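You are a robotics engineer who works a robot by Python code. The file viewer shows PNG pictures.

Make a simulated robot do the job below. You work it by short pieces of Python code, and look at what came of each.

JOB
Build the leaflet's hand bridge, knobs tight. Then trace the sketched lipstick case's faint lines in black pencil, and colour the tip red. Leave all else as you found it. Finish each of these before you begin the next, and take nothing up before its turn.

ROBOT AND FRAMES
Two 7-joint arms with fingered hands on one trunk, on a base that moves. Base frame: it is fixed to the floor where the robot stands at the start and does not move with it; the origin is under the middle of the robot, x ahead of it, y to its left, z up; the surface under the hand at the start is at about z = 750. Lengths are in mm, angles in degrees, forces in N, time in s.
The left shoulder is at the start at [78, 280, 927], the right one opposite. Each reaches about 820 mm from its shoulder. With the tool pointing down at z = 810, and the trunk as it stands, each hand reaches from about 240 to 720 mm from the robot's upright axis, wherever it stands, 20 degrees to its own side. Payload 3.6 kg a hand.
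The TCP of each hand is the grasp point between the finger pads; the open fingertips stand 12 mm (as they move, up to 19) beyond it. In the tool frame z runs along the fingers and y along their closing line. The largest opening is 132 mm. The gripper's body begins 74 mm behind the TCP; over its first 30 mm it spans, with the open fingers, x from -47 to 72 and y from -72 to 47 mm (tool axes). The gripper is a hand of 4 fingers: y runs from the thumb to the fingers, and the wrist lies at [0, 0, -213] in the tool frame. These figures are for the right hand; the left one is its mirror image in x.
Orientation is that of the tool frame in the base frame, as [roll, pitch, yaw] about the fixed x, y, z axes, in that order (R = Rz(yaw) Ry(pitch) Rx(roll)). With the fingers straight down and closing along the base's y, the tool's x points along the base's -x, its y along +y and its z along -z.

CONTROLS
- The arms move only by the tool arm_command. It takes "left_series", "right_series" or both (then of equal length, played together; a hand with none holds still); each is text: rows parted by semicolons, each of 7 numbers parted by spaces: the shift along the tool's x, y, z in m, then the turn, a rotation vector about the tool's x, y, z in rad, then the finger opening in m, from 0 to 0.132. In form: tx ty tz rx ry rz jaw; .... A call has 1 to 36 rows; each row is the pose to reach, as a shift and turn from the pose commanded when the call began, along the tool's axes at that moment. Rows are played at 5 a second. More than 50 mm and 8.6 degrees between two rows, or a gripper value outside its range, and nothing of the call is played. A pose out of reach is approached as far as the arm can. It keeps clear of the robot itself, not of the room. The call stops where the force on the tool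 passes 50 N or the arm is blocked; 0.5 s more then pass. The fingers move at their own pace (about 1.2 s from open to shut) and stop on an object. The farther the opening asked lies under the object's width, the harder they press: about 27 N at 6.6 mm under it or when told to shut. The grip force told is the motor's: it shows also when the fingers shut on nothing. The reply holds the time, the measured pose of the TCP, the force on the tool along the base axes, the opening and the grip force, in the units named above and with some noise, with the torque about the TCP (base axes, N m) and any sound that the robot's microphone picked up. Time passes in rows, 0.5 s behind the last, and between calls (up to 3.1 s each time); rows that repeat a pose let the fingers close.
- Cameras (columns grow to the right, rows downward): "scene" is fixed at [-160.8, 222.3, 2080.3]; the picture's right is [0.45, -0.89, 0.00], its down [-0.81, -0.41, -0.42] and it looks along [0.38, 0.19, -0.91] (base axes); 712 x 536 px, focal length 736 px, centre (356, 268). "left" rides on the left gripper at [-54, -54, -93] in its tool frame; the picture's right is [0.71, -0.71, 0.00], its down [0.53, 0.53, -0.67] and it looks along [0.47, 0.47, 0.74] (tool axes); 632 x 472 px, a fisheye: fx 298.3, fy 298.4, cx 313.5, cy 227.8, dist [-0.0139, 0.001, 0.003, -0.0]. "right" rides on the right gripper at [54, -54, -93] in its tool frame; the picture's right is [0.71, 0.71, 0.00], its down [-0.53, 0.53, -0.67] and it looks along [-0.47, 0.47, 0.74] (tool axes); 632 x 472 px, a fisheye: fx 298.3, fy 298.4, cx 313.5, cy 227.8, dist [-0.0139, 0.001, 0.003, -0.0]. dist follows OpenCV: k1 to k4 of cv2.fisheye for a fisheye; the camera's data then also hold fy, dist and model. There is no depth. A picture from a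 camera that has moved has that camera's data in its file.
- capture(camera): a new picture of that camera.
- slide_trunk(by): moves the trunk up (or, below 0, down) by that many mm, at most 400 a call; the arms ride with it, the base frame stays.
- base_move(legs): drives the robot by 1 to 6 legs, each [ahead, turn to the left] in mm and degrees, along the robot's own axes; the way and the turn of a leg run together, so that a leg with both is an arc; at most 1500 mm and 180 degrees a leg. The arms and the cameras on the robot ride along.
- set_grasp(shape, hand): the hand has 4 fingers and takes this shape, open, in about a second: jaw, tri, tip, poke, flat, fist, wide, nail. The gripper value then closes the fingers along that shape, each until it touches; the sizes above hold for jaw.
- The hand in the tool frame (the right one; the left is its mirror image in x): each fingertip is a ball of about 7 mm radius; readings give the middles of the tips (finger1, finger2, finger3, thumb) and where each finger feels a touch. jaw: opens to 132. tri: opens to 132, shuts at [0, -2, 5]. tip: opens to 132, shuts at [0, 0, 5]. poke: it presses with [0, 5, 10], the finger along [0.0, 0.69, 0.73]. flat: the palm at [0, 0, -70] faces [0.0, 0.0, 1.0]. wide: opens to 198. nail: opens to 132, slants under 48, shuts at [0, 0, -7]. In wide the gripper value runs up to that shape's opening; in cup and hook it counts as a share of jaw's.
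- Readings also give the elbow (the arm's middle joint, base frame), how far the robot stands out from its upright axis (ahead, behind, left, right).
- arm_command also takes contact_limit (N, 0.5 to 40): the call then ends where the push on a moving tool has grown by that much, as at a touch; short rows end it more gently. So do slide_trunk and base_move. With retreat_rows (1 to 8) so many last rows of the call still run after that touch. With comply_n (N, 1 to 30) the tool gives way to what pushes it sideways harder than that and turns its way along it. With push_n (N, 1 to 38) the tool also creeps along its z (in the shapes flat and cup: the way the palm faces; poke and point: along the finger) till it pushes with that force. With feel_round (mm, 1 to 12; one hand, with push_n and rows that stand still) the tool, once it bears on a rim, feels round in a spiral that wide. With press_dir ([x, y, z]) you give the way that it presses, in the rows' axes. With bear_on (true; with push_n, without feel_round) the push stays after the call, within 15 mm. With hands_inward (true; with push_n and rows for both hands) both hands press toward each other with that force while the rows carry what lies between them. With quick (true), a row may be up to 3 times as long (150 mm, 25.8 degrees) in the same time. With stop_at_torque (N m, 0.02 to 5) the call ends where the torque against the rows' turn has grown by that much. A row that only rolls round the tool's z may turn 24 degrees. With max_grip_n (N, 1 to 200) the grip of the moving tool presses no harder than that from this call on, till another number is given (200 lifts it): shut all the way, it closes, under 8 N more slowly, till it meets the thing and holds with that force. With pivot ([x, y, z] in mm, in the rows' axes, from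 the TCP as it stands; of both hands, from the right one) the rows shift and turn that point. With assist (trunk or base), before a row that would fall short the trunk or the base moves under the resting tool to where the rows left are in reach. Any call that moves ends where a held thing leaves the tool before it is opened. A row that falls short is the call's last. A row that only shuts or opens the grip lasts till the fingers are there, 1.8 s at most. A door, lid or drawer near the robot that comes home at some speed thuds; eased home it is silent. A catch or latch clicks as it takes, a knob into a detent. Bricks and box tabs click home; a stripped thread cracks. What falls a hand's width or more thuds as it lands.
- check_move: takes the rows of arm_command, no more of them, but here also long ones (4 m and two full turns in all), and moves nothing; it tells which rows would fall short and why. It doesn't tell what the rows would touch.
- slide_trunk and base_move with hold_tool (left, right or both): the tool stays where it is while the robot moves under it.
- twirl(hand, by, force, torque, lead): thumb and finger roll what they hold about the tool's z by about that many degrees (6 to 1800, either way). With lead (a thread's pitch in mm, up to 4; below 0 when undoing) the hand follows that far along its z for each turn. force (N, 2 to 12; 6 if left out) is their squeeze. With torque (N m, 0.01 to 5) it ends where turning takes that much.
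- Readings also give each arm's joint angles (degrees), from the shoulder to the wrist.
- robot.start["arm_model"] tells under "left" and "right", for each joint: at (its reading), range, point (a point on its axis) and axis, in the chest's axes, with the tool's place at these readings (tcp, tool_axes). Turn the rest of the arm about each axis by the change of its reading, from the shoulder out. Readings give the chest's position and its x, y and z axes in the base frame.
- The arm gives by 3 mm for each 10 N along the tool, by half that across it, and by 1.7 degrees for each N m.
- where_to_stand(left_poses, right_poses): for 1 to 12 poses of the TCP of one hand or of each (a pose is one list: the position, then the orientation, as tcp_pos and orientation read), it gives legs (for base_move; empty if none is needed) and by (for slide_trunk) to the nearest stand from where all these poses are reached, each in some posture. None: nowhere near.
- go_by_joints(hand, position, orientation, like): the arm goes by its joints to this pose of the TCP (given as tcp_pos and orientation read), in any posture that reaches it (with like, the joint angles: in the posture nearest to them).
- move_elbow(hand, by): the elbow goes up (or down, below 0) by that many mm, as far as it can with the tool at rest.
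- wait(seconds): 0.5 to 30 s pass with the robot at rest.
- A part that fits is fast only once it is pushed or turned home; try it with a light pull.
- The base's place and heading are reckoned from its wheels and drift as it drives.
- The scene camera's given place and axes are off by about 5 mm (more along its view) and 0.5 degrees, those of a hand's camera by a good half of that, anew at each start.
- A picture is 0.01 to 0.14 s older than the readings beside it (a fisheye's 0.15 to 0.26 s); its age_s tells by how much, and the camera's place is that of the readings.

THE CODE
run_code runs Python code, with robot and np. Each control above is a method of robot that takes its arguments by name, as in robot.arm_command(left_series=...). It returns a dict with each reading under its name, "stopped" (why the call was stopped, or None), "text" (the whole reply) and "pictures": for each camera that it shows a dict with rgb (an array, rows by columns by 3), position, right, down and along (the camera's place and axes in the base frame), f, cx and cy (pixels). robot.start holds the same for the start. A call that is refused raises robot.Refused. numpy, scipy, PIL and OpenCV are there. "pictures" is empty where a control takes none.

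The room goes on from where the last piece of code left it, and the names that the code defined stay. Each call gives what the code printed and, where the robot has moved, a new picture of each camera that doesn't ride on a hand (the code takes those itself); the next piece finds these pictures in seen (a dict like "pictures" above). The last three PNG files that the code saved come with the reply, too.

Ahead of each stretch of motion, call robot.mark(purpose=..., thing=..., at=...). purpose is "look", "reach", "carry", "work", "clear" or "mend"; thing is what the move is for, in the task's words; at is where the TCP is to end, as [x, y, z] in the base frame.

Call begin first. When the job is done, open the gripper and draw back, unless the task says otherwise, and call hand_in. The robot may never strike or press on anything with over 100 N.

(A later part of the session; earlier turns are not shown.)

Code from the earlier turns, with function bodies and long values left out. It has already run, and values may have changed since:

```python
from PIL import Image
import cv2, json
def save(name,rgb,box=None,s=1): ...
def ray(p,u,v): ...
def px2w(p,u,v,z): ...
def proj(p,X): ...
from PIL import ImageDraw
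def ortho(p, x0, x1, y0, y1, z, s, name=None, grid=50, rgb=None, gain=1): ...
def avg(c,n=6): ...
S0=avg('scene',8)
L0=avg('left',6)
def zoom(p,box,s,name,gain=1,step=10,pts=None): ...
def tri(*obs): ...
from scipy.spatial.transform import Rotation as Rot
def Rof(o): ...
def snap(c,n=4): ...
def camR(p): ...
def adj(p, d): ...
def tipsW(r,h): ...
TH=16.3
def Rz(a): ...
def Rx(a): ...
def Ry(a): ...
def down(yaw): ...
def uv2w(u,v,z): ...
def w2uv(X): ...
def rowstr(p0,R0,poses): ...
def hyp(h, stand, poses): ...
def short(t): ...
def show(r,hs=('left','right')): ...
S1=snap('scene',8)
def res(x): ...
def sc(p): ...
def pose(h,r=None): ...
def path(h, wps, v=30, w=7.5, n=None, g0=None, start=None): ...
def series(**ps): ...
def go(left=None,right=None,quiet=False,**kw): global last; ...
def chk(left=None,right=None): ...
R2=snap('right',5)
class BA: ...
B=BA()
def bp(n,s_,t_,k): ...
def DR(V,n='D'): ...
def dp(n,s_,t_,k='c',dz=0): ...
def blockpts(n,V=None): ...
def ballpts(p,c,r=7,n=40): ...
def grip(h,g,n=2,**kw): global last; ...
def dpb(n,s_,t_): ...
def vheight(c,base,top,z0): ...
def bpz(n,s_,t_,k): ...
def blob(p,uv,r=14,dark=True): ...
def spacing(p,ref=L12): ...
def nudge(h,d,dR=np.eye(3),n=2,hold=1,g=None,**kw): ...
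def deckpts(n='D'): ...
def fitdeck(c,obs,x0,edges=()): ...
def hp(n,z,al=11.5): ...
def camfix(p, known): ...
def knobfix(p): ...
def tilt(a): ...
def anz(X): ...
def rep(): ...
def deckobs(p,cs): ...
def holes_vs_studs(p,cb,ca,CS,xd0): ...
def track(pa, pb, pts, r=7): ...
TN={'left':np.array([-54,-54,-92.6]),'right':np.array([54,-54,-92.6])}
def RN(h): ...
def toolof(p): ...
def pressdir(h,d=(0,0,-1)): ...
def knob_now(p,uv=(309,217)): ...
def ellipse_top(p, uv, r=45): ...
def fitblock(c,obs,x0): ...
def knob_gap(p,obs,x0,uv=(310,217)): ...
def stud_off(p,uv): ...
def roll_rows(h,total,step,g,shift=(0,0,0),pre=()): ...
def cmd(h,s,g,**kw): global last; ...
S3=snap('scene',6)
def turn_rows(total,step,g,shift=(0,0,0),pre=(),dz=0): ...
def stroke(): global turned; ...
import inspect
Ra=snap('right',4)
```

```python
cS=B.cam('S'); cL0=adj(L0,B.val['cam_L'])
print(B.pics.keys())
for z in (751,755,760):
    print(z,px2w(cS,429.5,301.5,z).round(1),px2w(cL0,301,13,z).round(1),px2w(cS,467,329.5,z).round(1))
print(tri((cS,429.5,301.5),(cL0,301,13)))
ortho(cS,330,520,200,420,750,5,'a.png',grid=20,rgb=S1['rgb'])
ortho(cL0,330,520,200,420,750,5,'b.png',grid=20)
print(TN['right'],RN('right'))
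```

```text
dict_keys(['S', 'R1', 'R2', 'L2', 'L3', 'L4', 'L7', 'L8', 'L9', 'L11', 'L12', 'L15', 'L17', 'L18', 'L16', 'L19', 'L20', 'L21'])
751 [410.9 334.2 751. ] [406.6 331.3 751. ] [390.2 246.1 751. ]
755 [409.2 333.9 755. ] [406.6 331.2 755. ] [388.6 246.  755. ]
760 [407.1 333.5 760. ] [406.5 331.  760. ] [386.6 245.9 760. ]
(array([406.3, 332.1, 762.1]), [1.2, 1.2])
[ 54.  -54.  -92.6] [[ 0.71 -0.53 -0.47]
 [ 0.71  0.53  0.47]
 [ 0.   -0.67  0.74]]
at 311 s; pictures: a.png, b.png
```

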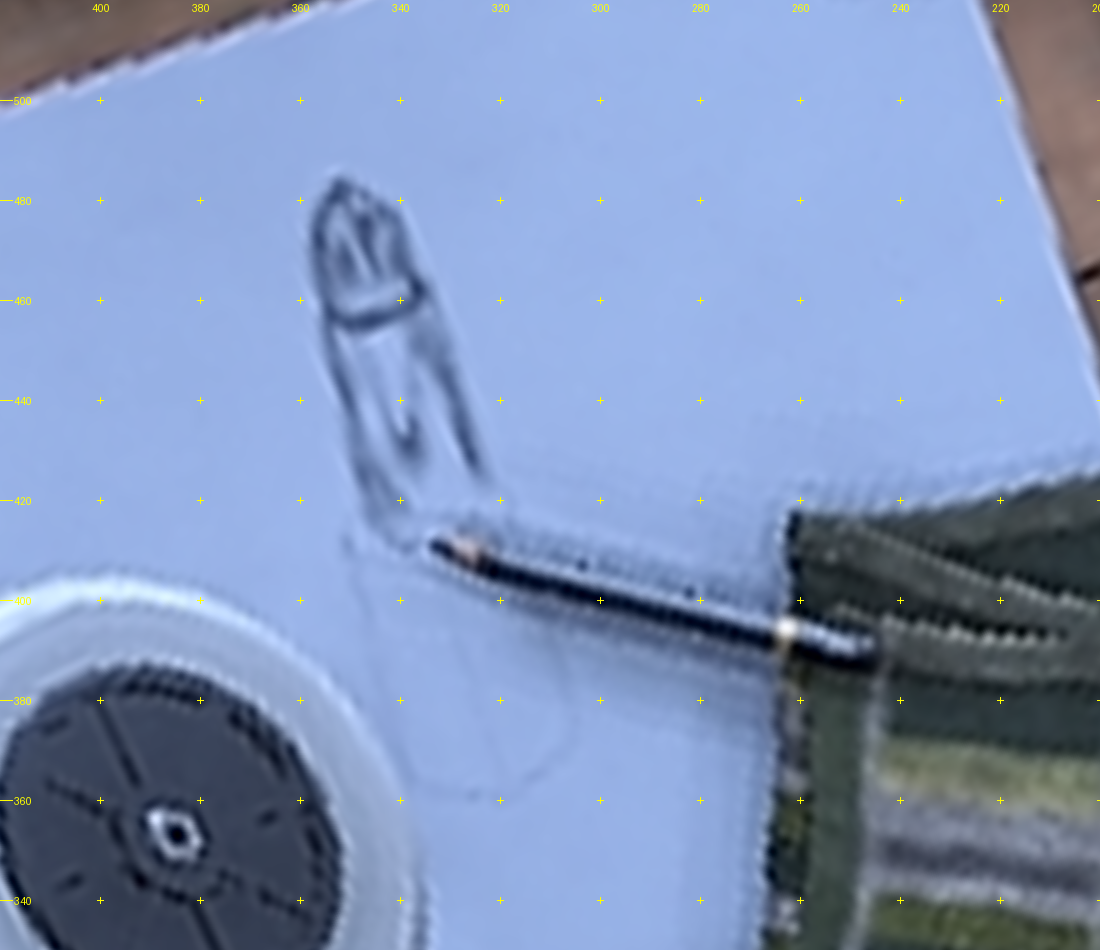

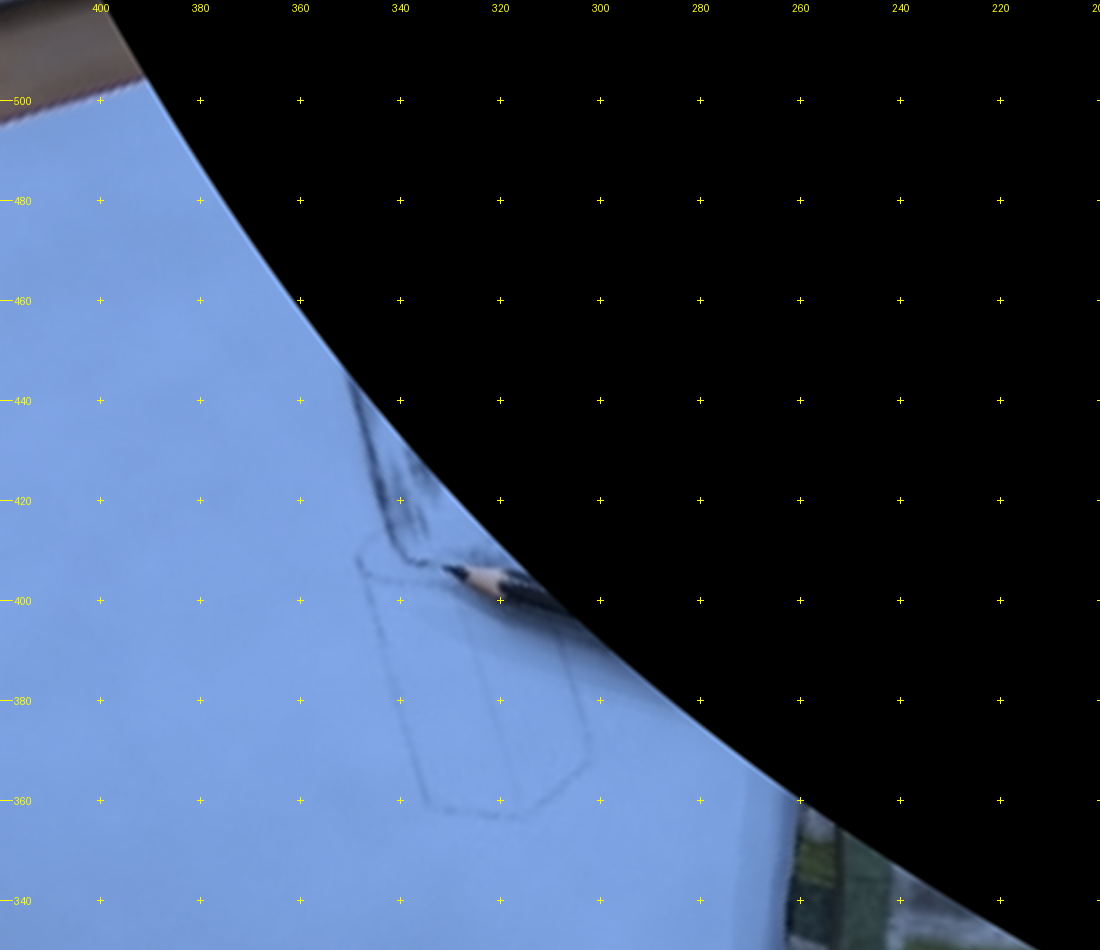

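```python
def Rpen(phi,al): return Rz(phi)@Ry(al)@Rz(-phi)@down(phi+135)
pl,Rl=pose('left'); pr,Rr=pose('right')
Lrows=[(pl,Rl,46)]*4+path('left',[(pl+[0,0,35],Rl,50),(np.array([20,700,900.]),Rz(25)@Rl,90)],g0=46,v=22)
PB=np.array([400.5,297,822.]); RB=Rpen(76.6,0)
Rmid=Rz(-55)@down(0)
Rrows=[(pr,Rr,0)]*6+path('right',[(pr+[2,-8,35],Rr,0),(np.array([345,500,865.]),Rz(-60)@Rx(12)@down(0),25),(PB,RB,38)],v=30,w=7.4,n=30)
print(len(Lrows),len(Rrows))
def steps(rows):
    return max(np.linalg.norm(a[0]-b[0]) for a,b in zip(rows,rows[1:])), max(np.degrees(Rot.from_matrix(a[1].T@b[1]).magnitude()) for a,b in zip(rows,rows[1:]))
print(steps(Lrows),steps(Rrows))
print(robot.check_move(**series(left=Lrows,right=Rrows))['text'])
def tcp_for_tip(X,R,L=37,zt=8.5): return np.array(X,float)-R@np.array([L/2**.5,-L/2**.5,zt])
for phi in (76.6,120,160,196):
    R=Rpen(phi,38)
    rows=[(PB,RB,38),(PB-[0,0,60],RB,38),(PB,RB,20),(tcp_for_tip([410,348,750],R),R,20),(tcp_for_tip([360,335,750],R),R,20),(tcp_for_tip([368,302,750],R),R,20)]
    print(phi,robot.check_move(**series(right=Rrows[6::3]+rows))['text'])
```

```text
14 36
(np.float64(26.78508015572422), np.float64(3.7056763302029236)) (np.float64(24.111062092862035), np.float64(6.188619131059019))
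every row is in reach
left fingertips at the last pose, as now bent (base frame): [[19.0, 718.0, 896.0], [6.0, 700.0, 896.0], [23.0, 687.0, 897.0], [36.0, 703.0, 897.0]]
right fingertips at the last pose, as now bent (base frame): [[406.0, 300.0, 813.0], [404.0, 292.0, 814.0], [396.0, 293.0, 814.0], [399.0, 300.0, 814.0]]
76.6 every row is in reach
right fingertips at the last pose, as now bent (base frame): [[367.0, 277.0, 770.0], [365.0, 272.0, 775.0], [357.0, 273.0, 775.0], [360.0, 278.0, 771.0]]
120 every row is in reach
right fingertips at the last pose, as now bent (base frame): [[384.0, 283.0, 770.0], [386.0, 278.0, 775.0], [380.0, 273.0, 775.0], [378.0, 279.0, 771.0]]
160 every row is in reach
right fingertips at the last pose, as now bent (base frame): [[392.0, 297.0, 769.0], [397.0, 295.0, 775.0], [396.0, 287.0, 775.0], [390.0, 290.0, 771.0]]
196 every row is in reach
right fingertips at the last pose, as now bent (base frame): [[390.0, 312.0, 769.0], [396.0, 313.0, 775.0], [399.0, 306.0, 775.0], [392.0, 305.0, 771.0]]
at 311 s; pictures: scene
```

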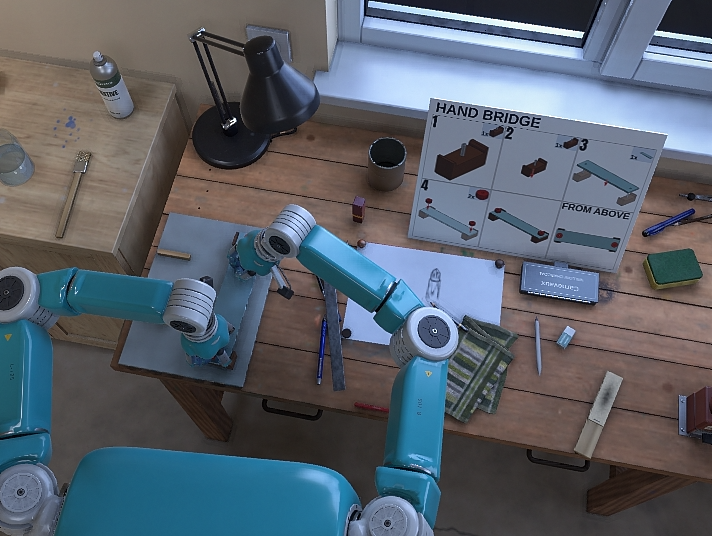

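```python
robot.mark(purpose='clear',thing='hand bridge knob',at=[20,700,900])
pl,Rl=pose('left')
r=go(left=[(pl,Rl,46)]*4+path('left',[(pl+[0,0,35],Rl,50),(np.array([20,700,900.]),Rz(25)@Rl,90)],g0=46,v=22))
Lc=snap('left',3)
robot.mark(purpose='reach',thing='black pencil',at=PB.tolist())
pr,Rr=pose('right')
Rrows=path('right',[(pr+[2,-8,35],Rr,0),(np.array([345,500,865.]),Rz(-60)@Rx(12)@down(0),25),(PB,RB,38)],v=30,w=7.4,n=27)
print(steps(Rrows))
r=go(right=Rrows+[Rrows[-1]])
R10=snap('right',8); S10=snap('scene',6)
Image.fromarray(R10['rgb']).resize((1264,944),Image.BICUBIC).save('a.png')
zoom(S10,(110,190,330,410),5,'b.png',gain=1.3,step=20)
Image.fromarray(np.clip(Lc['rgb']*1.4,0,255).astype(np.uint8)).resize((1264,944),Image.BICUBIC).save('c.png')
```

```text
stopped: None clock 315.0
left [21.8, 702.6, 899.8] [-179.9, -0.4, -83.6] F [0.4, -0.2, 0.0] M [0.0, 0.02, -0.02] w 88.5 gf 0.1
   tips [[-50.6, -0.1, 4.9], [0.1, 50.8, 5.1], [51.0, -0.8, 4.9], [-0.1, -51.2, 4.4]] J [106.5, 62.4, -51.8, 131.6, 122.0, -99.7, -96.4] elbow [-66.7, 971.2, 1048.1]
  > left joints allow a turn about the tool's z of: [80.0, -300.0]
(np.float64(24.622507424853943), np.float64(6.916691970007134))
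stopped: None clock 321.0
right [402.0, 296.8, 818.7] [179.8, 0.3, 31.5] F [0.2, 0.3, -0.5] M [0.02, 0.0, -0.01] w 36.4 gf 0.0
   tips [[25.1, -0.7, 4.7], [-0.3, 24.7, 5.6], [-25.1, 0.1, 5.1], [-0.3, -25.0, 5.1]] J [85.6, 75.4, -57.4, 95.9, 97.6, -100.3, 121.3] elbow [246.3, 58.8, 981.4]
  > right joints allow a turn about the tool's z of: [50.0, -290.0]
at 321 s; pictures: scene, a.png, b.png, c.png
```

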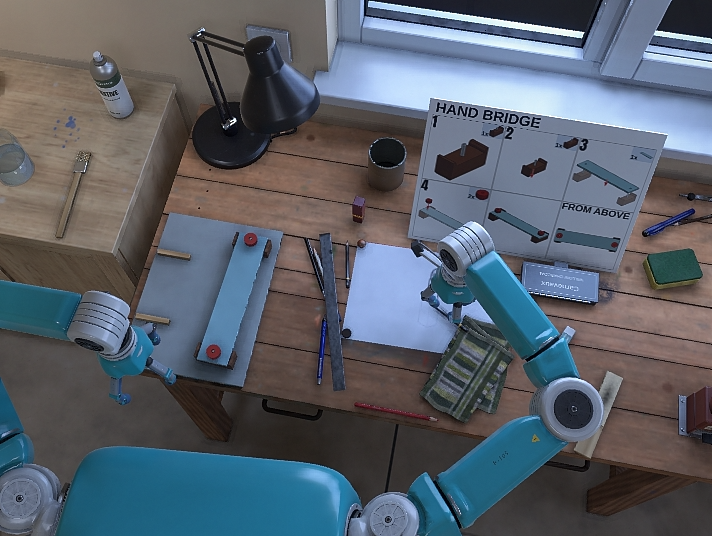

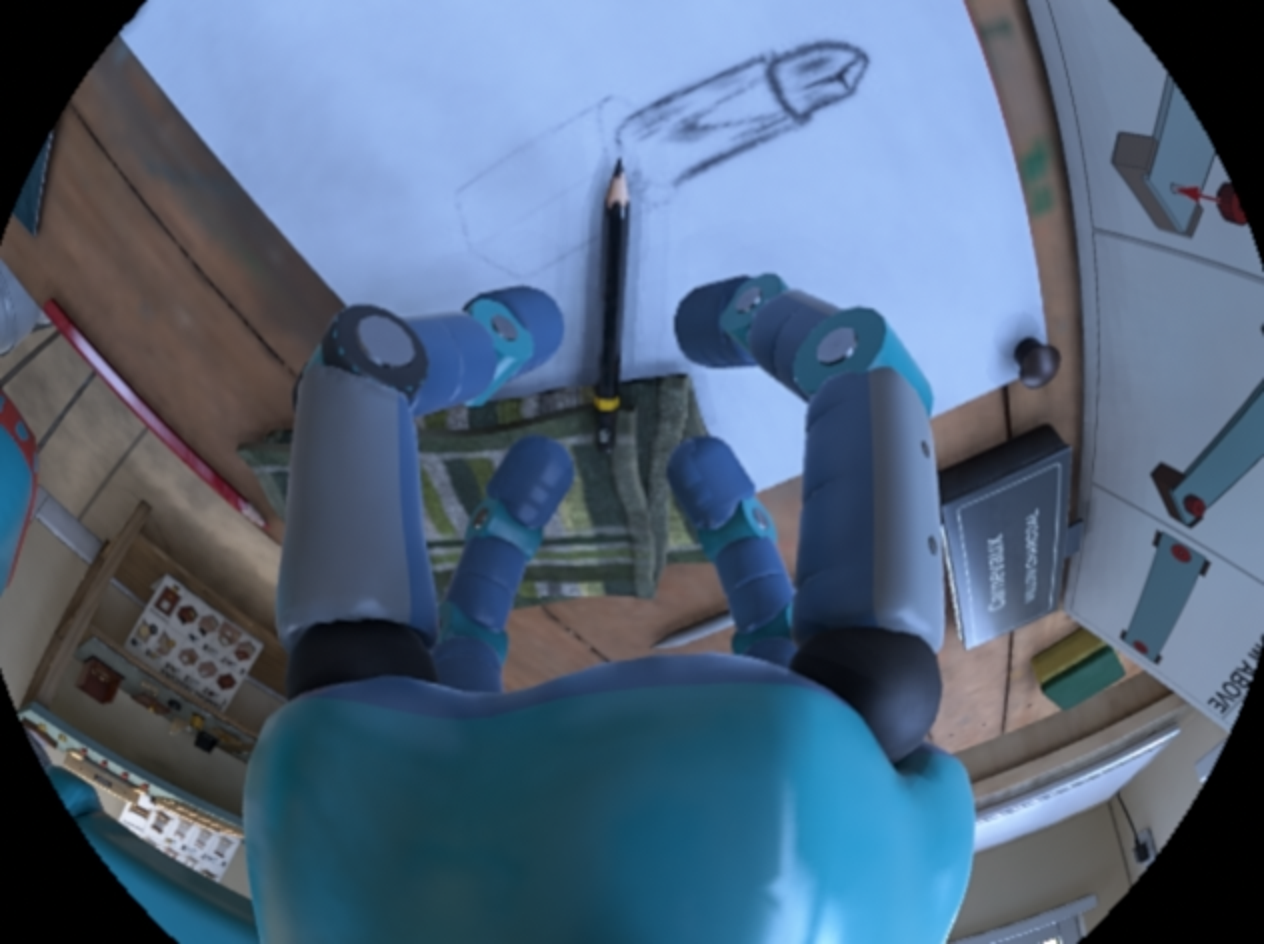

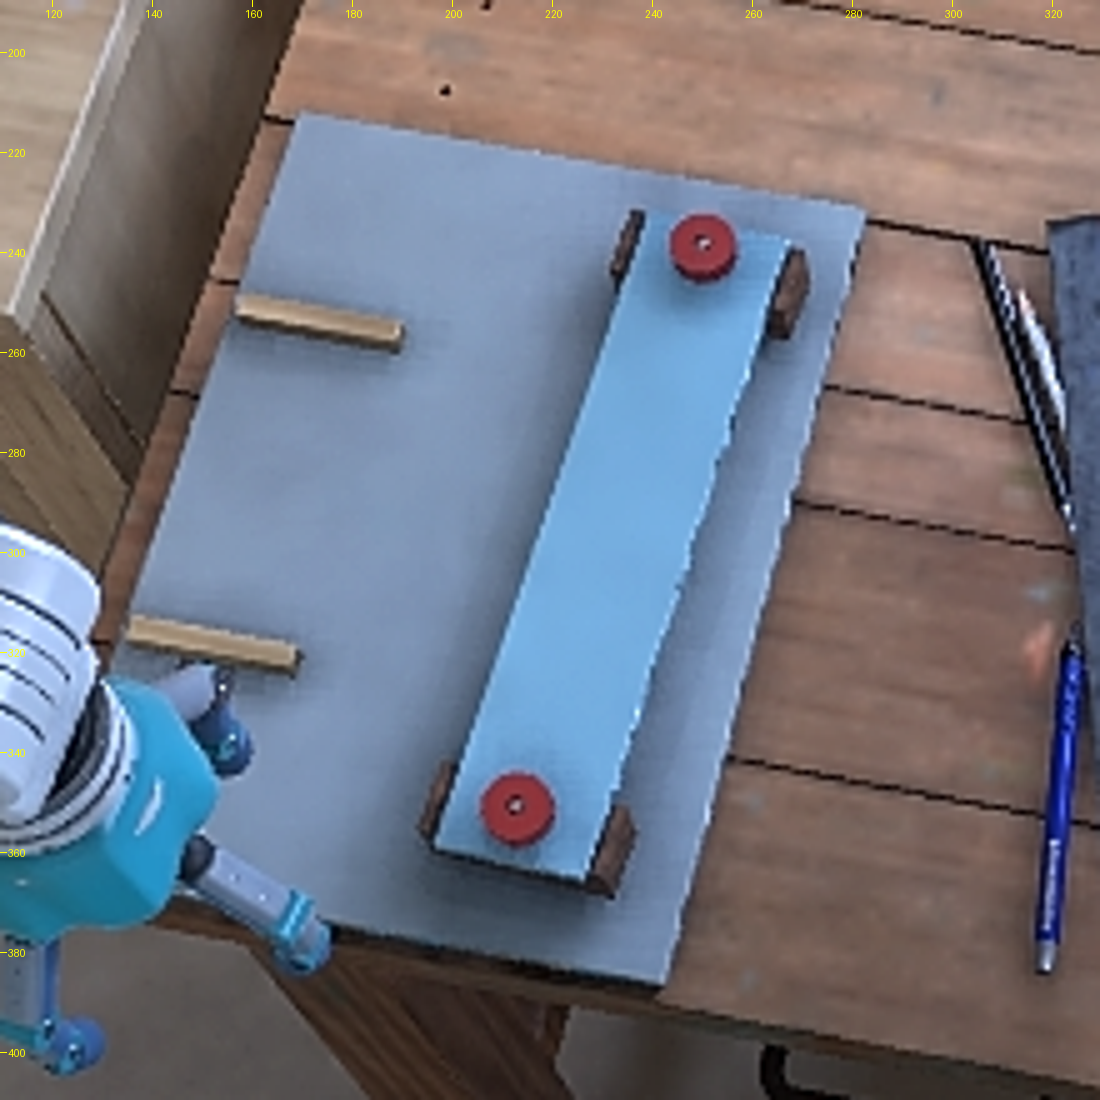

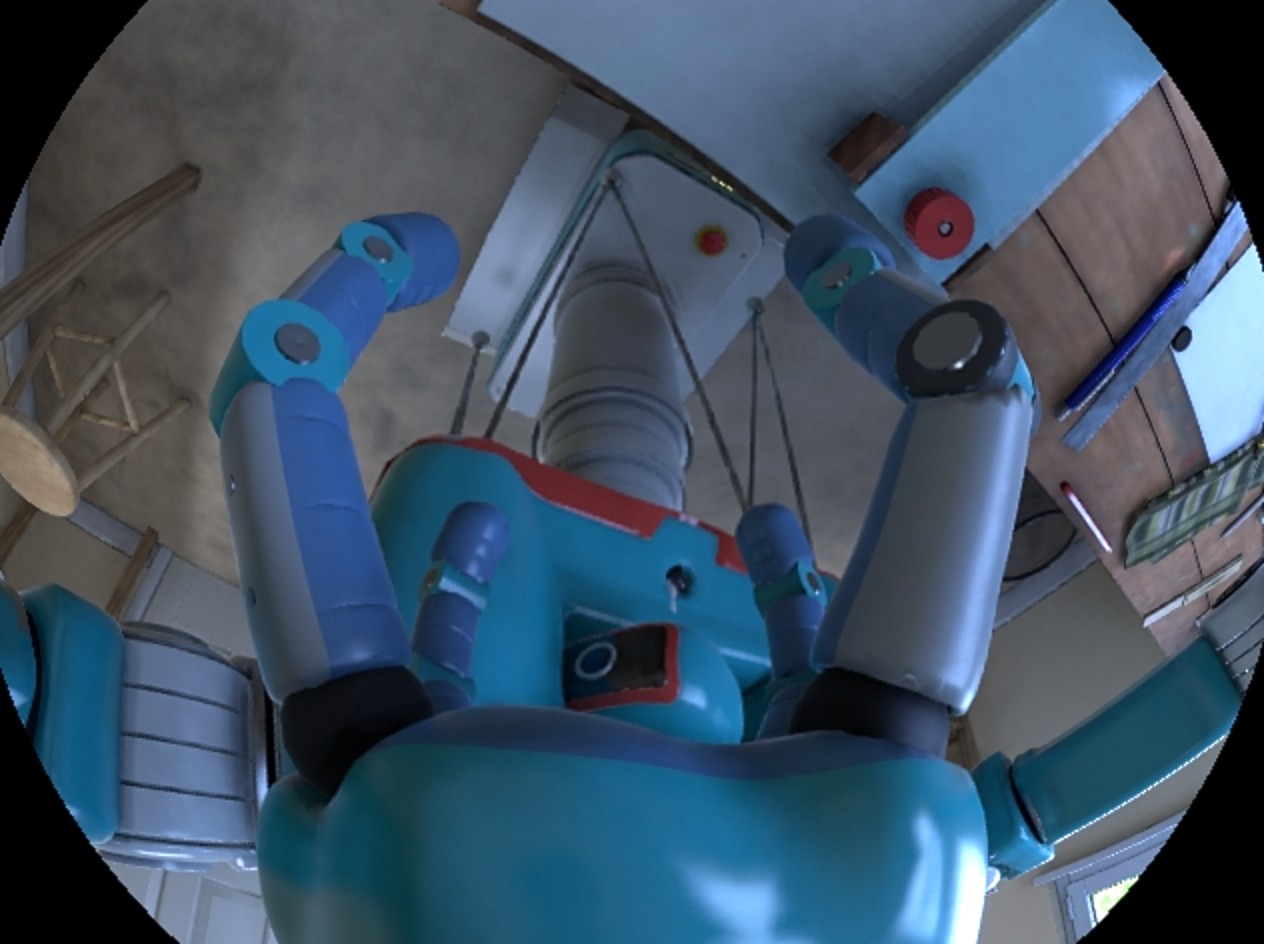

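```python
def snapf(c,n=8):
    ps=[robot.capture(camera=c)['pictures'][c] for i in range(n)]
    p=dict(ps[-1]); p['f32']=np.mean([q['rgb'] for q in ps],0).astype(np.float32); p['rgb']=p['f32'].round().astype(np.uint8); p['cam']=c
    p['position']=np.mean([q['position'] for q in ps],0)
    M=Rot.from_matrix(np.array([camR(q) for q in ps])).mean().as_matrix(); p['right'],p['down'],p['along']=M.T
    p['spread']=np.std([q['position'] for q in ps],0)
    return p
R10=snapf('right',24); print(R10['spread'],toolof(R10)[0])
cR=adj(R10,B.val['cam_R'])
def flat(im,s,lo=0.85,hi=1.03,k=4):
    g=im.astype(np.float32).mean(-1); kk=int(k*s)|1
    bg=cv2.GaussianBlur(cv2.morphologyEx(cv2.GaussianBlur(g,(0,0),s*.3),cv2.MORPH_CLOSE,cv2.getStructuringElement(cv2.MORPH_ELLIPSE,(kk,kk))),(0,0),s*.8)
    return np.clip((g/np.maximum(bg,1)-lo)/(hi-lo),0,1)
def orthoU(p,u0,u1,v0,v1,z,s,src=None):
    us=u1-(np.arange(int((u1-u0)*s))+.5)/s; vs=v1-(np.arange(int((v1-v0)*s))+.5)/s
    V,U=np.meshgrid(vs,us); c,sn=np.cos(np.radians(TH)),np.sin(np.radians(TH))
    W=np.stack([U*c-V*sn,U*sn+V*c,np.full_like(U,z)],-1)
    uv=proj(p,W).astype(np.float32)
    return cv2.remap(p.get('f32',p['rgb']) if src is None else src,uv[...,0],uv[...,1],cv2.INTER_CUBIC)
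def gridsave(im,u0,u1,v0,v1,s,name=None,grid=10,lines=None,pts=None):
    if im.ndim==2: im=np.dstack([im*255]*3)
    I=Image.fromarray(np.clip(im,0,255).astype(np.uint8)); d=ImageDraw.Draw(I)
    for u in np.arange(np.ceil(u0/grid)*grid,u1,grid):
        d.text((2,(u1-u)*s-5),str(int(u)),fill=(255,0,0))
        for v in np.arange(np.ceil(v0/grid)*grid,v1,grid):
            a,b=(v1-v)*s,(u1-u)*s; d.line([(a-2,b),(a+2,b)],fill=(255,0,0)); d.line([(a,b-2),(a,b+2)],fill=(255,0,0))
    for v in np.arange(np.ceil(v0/grid)*grid,v1,grid): d.text(((v1-v)*s-8,2),str(int(v)),fill=(255,0,0))
    for L in (lines or []): d.line([((v1-q[1])*s,(u1-q[0])*s) for q in L],fill=(0,200,0))
    for q in (pts if pts is not None else []):
        a,b=(v1-q[1])*s,(u1-q[0])*s; d.ellipse([a-2,b-2,a+2,b+2],fill=(0,200,0))
    if name: I.save(name)
    return I
print(uv2w(100,0,0),w2uv(np.array([406,332,750.])))
bx=(425,575,160,245)
im=orthoU(cR,*bx,750,7)
A=gridsave(im,*bx,7); Bq=gridsave(flat(im,7),*bx,7)
Image.fromarray(np.hstack([np.array(A),np.array(Bq)])).save('a.png')
zoom(R10,(270,65,350,235),6,'b.png',gain=1.3)
```

```text
[0. 0. 0.] [401.31 296.44 819.72]
[95.98 28.07  0.  ] [482.86 204.7  750.  ]
at 321 s; pictures: a.png, b.png
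```

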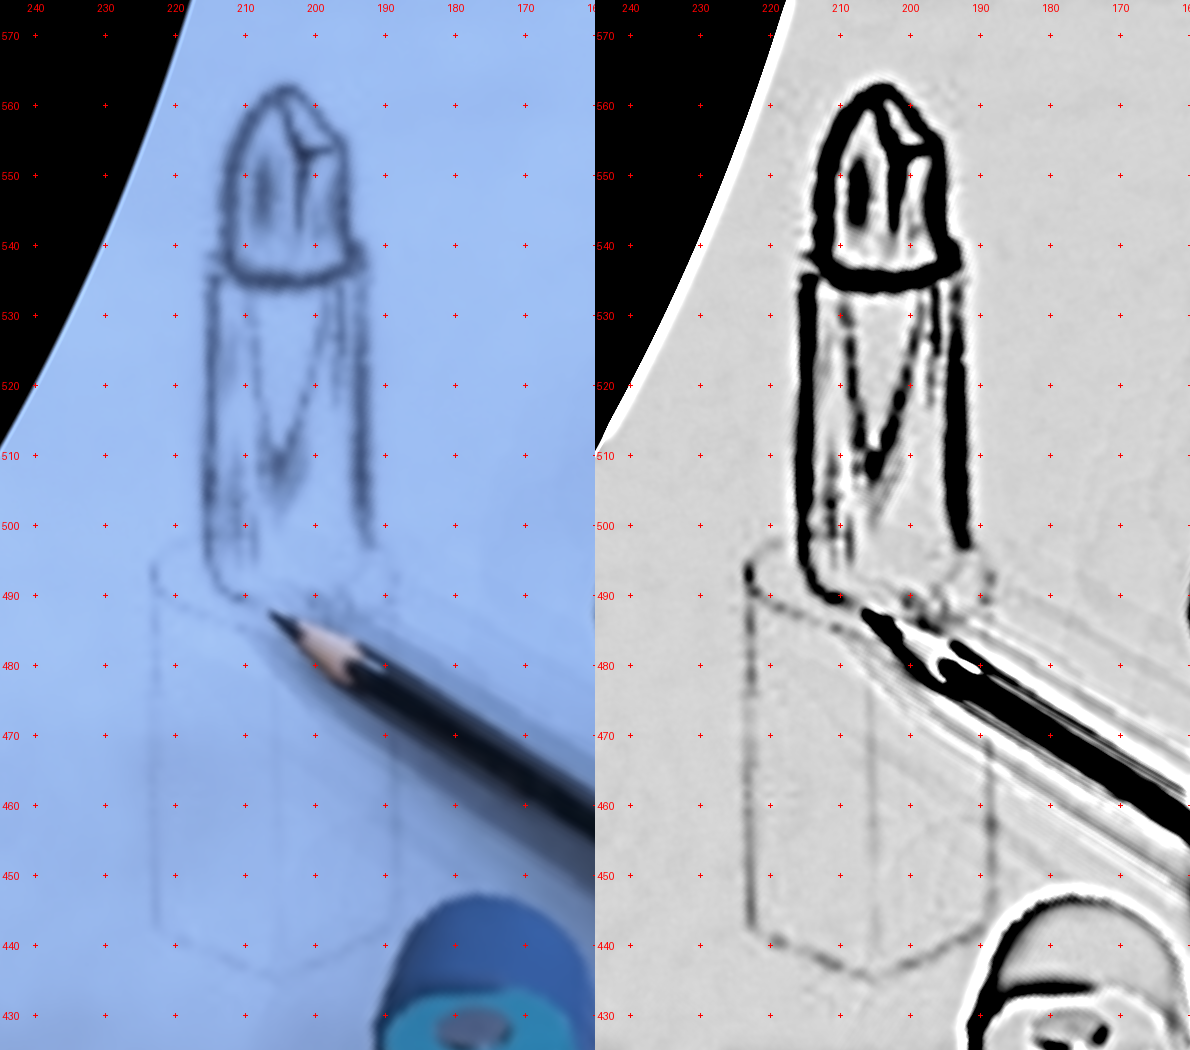

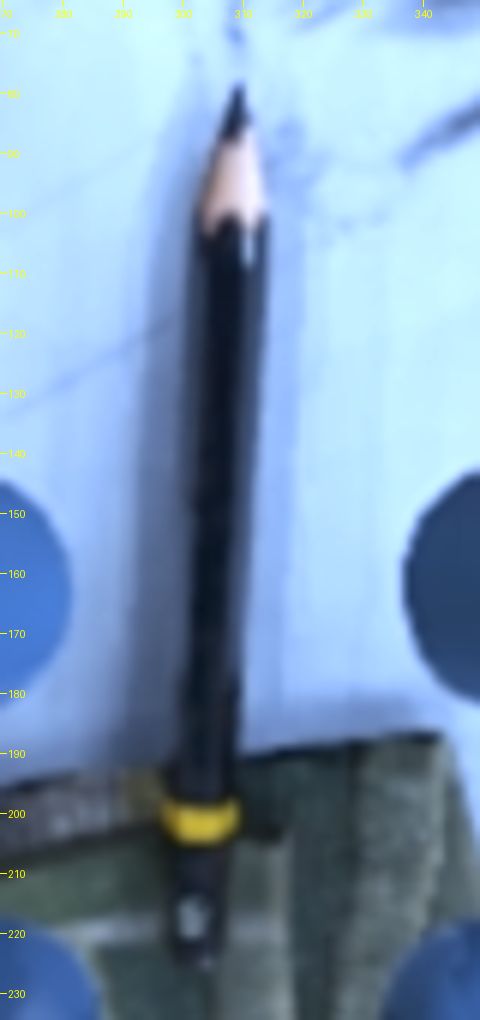

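```python
S1c=dict(cS); S1c['rgb']=S1['rgb']; S1c.pop('f32',None)
im=orthoU(S1c,*bx,750,7); A=gridsave(im,*bx,7)
im2=orthoU(cL0,*bx,750,7); Bq=gridsave(flat(im2,7),*bx,7)
Image.fromarray(np.hstack([np.array(A),np.array(Bq)])).save('a.png')
print('tip',tri((cS,429.5,301.5),(cR,309.2,78.5)))
print('band',tri((cS,459.3,324.2),(cR,303,201.5)))
print('end',tri((cS,467.3,329.5),(cR,302,224)))
print('apex',tri((cS,436,268),(cR,434,29.5)))
for z in (753.5,756,759):
    print(z,px2w(cR,309.2,78.5,z).round(1),px2w(cR,308,101,z).round(1),px2w(cR,303,201.5,z).round(1),px2w(cR,302,224,z).round(1))
# finger tips as seen, against readings
p0,R0=toolof(R10); T=np.array([[25,0,5],[0,25,5],[-25,0,5],[0,-25,5.]])
zoom(R10,(220,130,400,280),6,'b.png',gain=1.4,pts=proj(cR,p0+T@R0.T))
print(proj(cR,p0+T@R0.T).round(1),proj(R10,p0+T@R0.T).round(1)); print(B.val['cam_R'].tolist(),B.sd['cam_R'].tolist())
```

```text
tip (array([410.3, 334.8, 751.4]), [0.7, 0.7])
band (array([388.3, 263. , 764.1]), [0.2, 0.2])
end (array([383.8, 245.6, 766. ]), [0.6, 0.6])
apex (array([484.1, 352.7, 748.1]), [0.1, 0.1])
753.5 [410.1 335.9 753.5] [406.3 323.1 753.5] [386.1 255.2 753.5] [380.2 235.5 753.5]
756 [410.3 336.5 756. ] [406.5 323.9 756. ] [386.6 257.  756. ] [380.8 237.7 756. ]
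759 [410.5 337.1 759. ] [406.8 324.8 759. ] [387.3 259.2 759. ] [381.6 240.2 759. ]
[[353.1 172.3]
 [346.6 237.1]
 [271.5 236.7]
 [264.  172.1]] [[359.7 171.5]
 [352.2 238.2]
 [274.8 238.2]
 [267.3 171.5]]
[2.093250058354844, 0.5953871089877757, -4.055777429406415, 0.0009400493600788095, -4.758850712968097e-05, -0.004258899326324384] [1.4292871711409842, 1.4965229180811706, 1.5198079734140792, 0.003320544481017548, 0.0031774498184999004, 0.003090373675330613]
at 321 s; pictures: a.png, b.png
```

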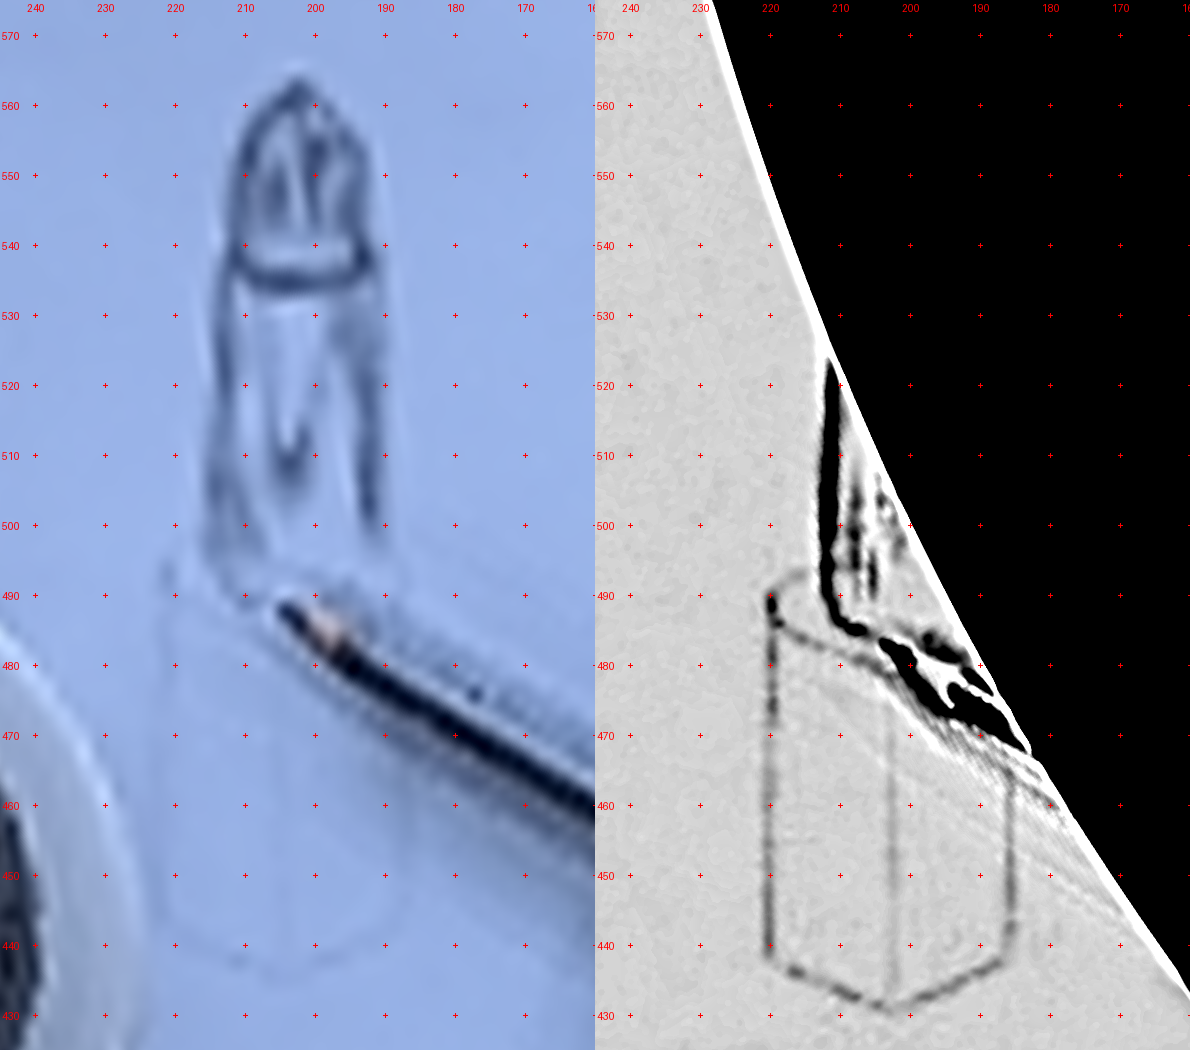

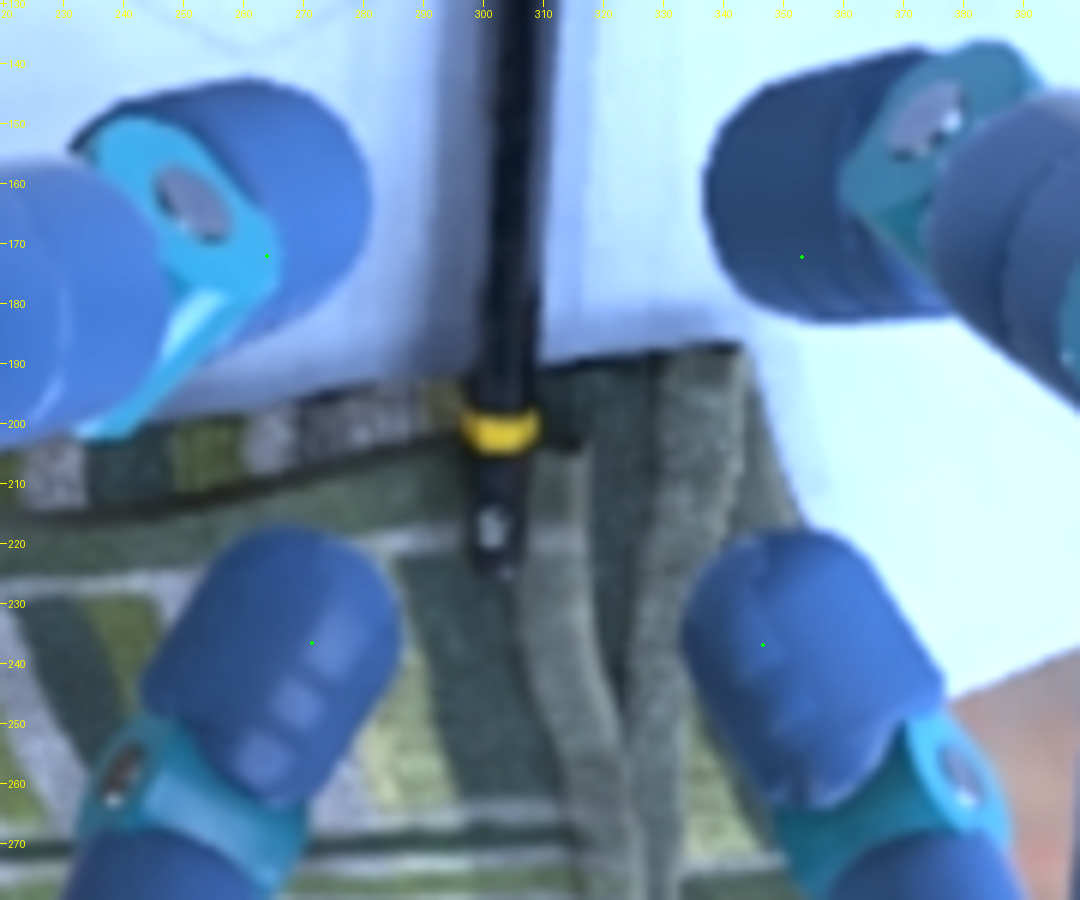

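```python
PEN0=dict(tip=np.array([410.3,335.3,752.]),end=np.array([383.8,245.6,764.]))
dv=PEN0['tip']-PEN0['end']; dv/=np.linalg.norm(dv); PH=np.degrees(np.arctan2(dv[1],dv[0])); print(PH,np.degrees(np.arcsin(-dv[2])))
RG=Rpen(PH,6); C=PEN0['tip']-37*dv; PG=C-RG@np.array([0,0,8.]); print(C,PG)
robot.mark(purpose='reach',thing='black pencil',at=[PG[0],PG[1],764])
rows=path('right',[(np.array([PG[0],PG[1],790]),RG,36),(np.array([PG[0],PG[1],770.5]),RG,34)],v=11)
r=go(right=rows+[rows[-1]])
R11=snapf('right',12); c11=adj(R11,B.val['cam_R'])
pp=[PEN0['tip']-t*dv for t in (0,13,37,75,93)]
zoom(R11,(200,30,500,290),4,'a.png',gain=1.2,pts=proj(c11,np.array(pp)),step=20)
```

```text
73.5413203493214 7.310970158757382
[399.9  300.1  756.71] [400.14 300.91 764.66]
stopped: None clock 322.7
right [398.1, 300.8, 770.1] [175.8, 4.5, 28.5] F [0.6, 0.6, -0.1] M [0.05, 0.0, 0.01] w 35.0 gf 0.2
   tips [[23.9, -0.5, 5.6], [-0.5, 23.3, 5.4], [-24.2, -0.1, 4.9], [0.4, -24.2, 4.5]] J [83.2, 71.0, -61.2, 95.3, 93.2, -100.4, 126.1] elbow [258.4, 74.5, 960.5]
  > right joints allow a turn about the tool's z of: [40.0, -290.0]
at 323 s; pictures: scene, a.png
```

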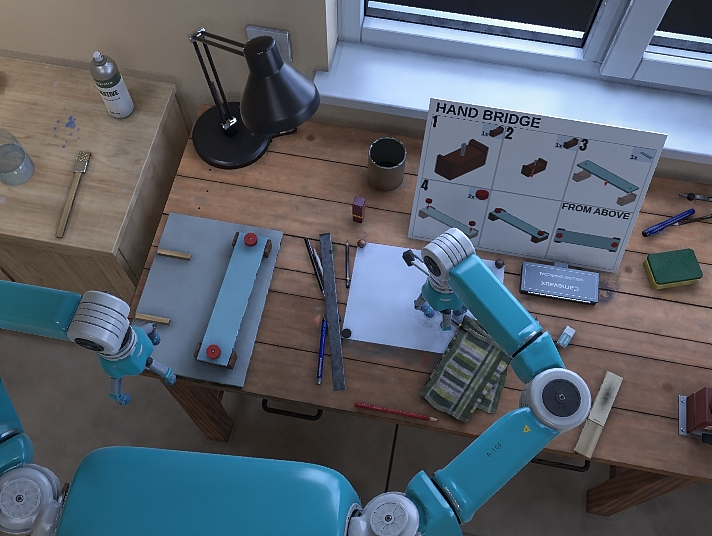

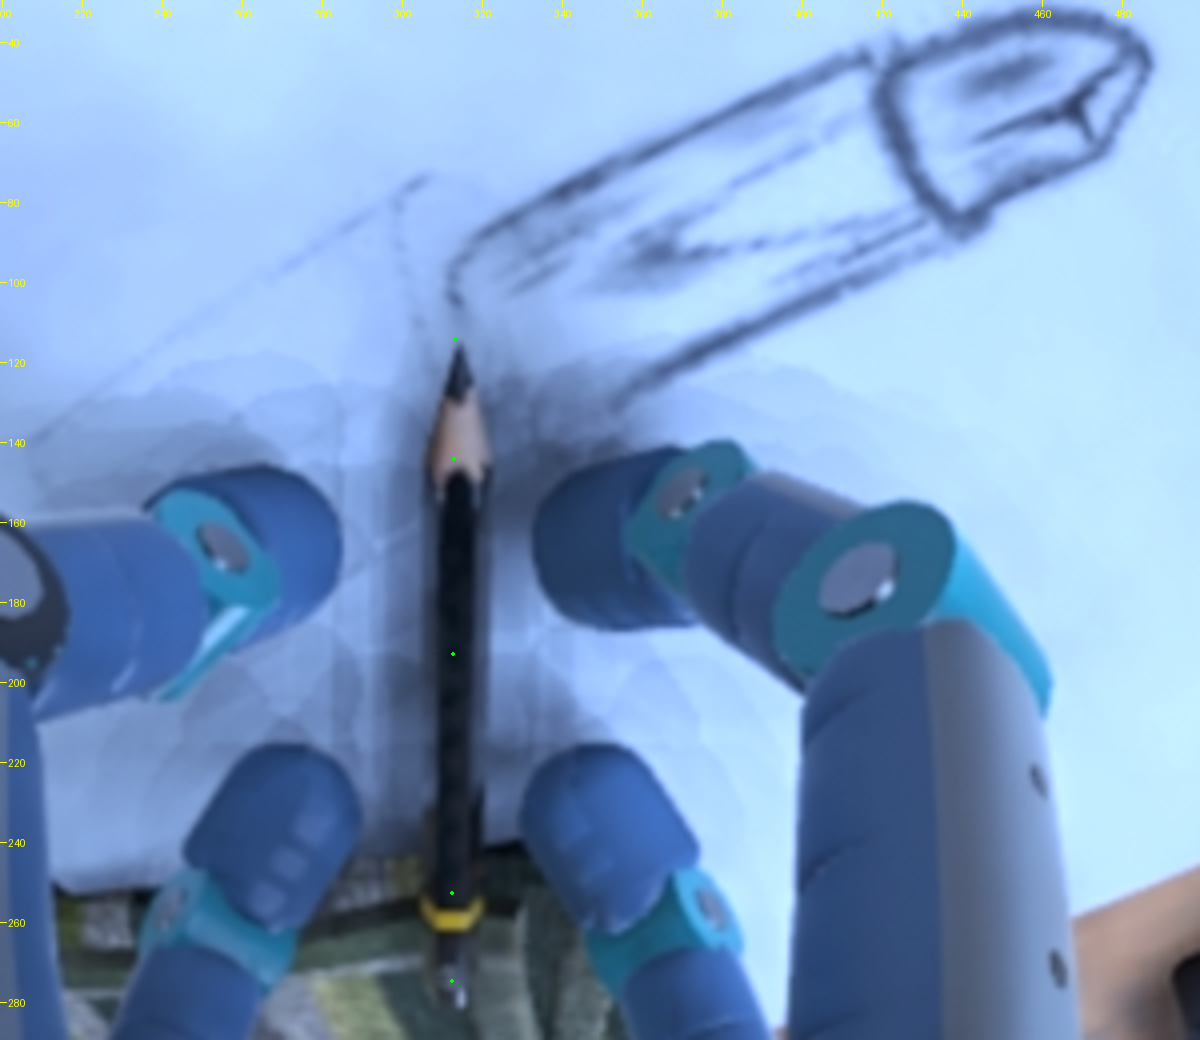

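```python
p0,R0=pose('right'); side=Rz(PH-90)@np.array([1,0,0.])
rows=[(p0+side*min(1.8,0.9*(i+1))+np.array([0,0,-z]),R0,34) for i,z in enumerate([2,3.5,4.5,5.3,6.1,6.9,7.7,8.5,9.3,10.1])]
r=go(right=rows,contact_limit=1.5)
print(r.get('right_touch'))
R12=snapf('right',8); c12=adj(R12,B.val['cam_R']); print(toolof(R12)[0])
zoom(R12,(200,30,500,290),4,'a.png',gain=1.2,pts=proj(c12,np.array(pp)),step=20)
```

```text
stopped: stopped in row 4 (right hand): the force on the tool changed by as much as was asked; the commanded pose now lies on the row's line, as far along as the tool got clock 323.9
right [399.3, 300.5, 766.3] [175.8, 4.5, 28.5] F [-0.3, -0.5, 0.3] M [-0.01, 0.02, 0.0] w 35.3 gf 0.1
   tips [[23.9, -0.5, 5.6], [0.1, 24.2, 4.9], [-24.2, -0.1, 4.9], [0.4, -24.2, 4.5]] J [82.8, 70.9, -61.2, 95.1, 92.9, -100.1, 125.7] elbow [257.7, 76.6, 961.8]
  > right joints allow a turn about the tool's z of: [40.0, -290.0]
  > stopped in row 4 (right hand): the force on the tool changed by as much as was asked; the commanded pose now lies on the row's line, as far along as the tool got
None
[399.31 300.82 767.31]
at 324 s; pictures: scene, a.png
```

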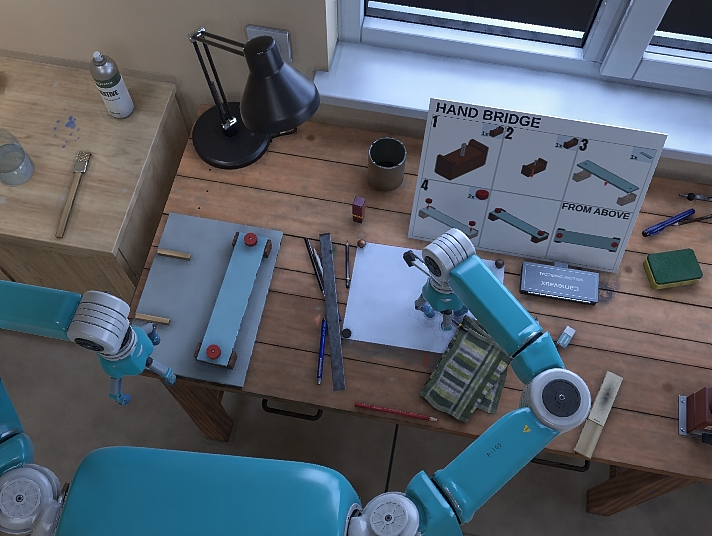

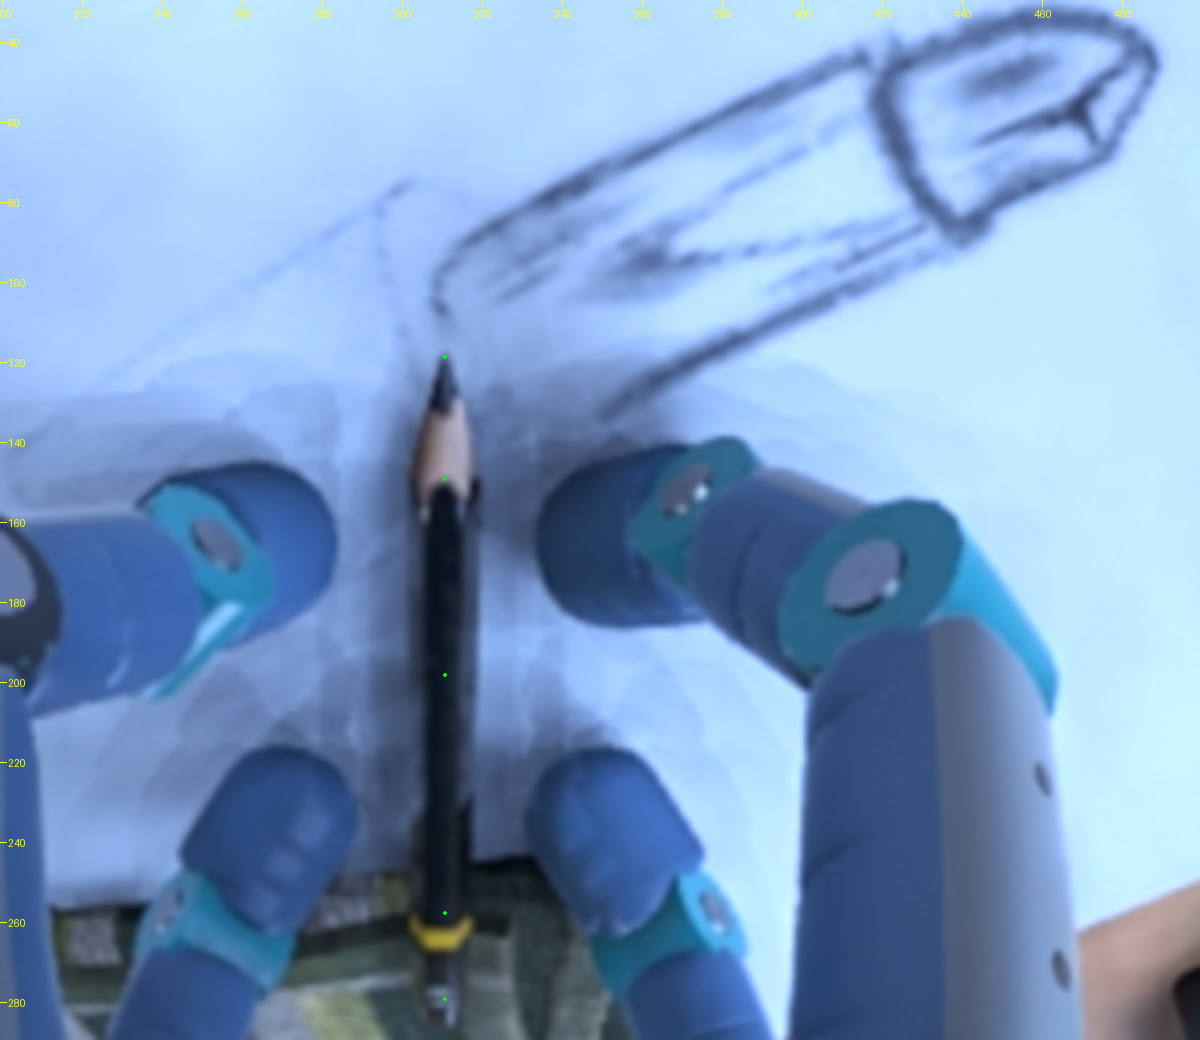

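```python
robot.mark(purpose='reach',thing='black pencil',at=[399.3,300.5,765.5])
p0,R0=pose('right')
rows=[(p0+np.array([0,0,-z]),R0,g) for z,g in [(0.3,28),(0.7,22),(1.0,17),(1.0,12),(1.0,8),(1.0,8)]]
r=go(right=rows,max_grip_n=18)
print(r.get('right_touch'))
R13=snapf('right',8); c13=adj(R13,B.val['cam_R']); print(toolof(R13)[0])
zoom(R13,(200,30,500,290),4,'a.png',gain=1.2,pts=proj(c13,np.array(pp)),step=20)
```

```text
stopped: stopped in row 2 (right hand): the held thing left the tool; the commanded pose is now the measured one clock 325.6
right [401.2, 300.7, 765.4] [175.8, 4.4, 28.5] F [-0.1, -0.1, 1.9] M [0.05, -0.02, -0.03] w 21.6 gf 0.0
   tips [[17.4, 0.0, 4.8], [0.2, 18.0, 6.1], [-17.4, 0.3, 5.0], [0.7, -17.3, 5.0]] J [82.7, 70.7, -61.3, 94.7, 92.8, -100.0, 125.5] elbow [257.1, 74.5, 958.3]
  > right joints allow a turn about the tool's z of: [40.0, -290.0]
  > stopped in row 2 (right hand): the held thing left the tool; the commanded pose is now the measured one
[[16.2, -4.5, 13.1], None, None, None]
[401.5  301.23 766.73]
at 326 s; pictures: scene, a.png
```

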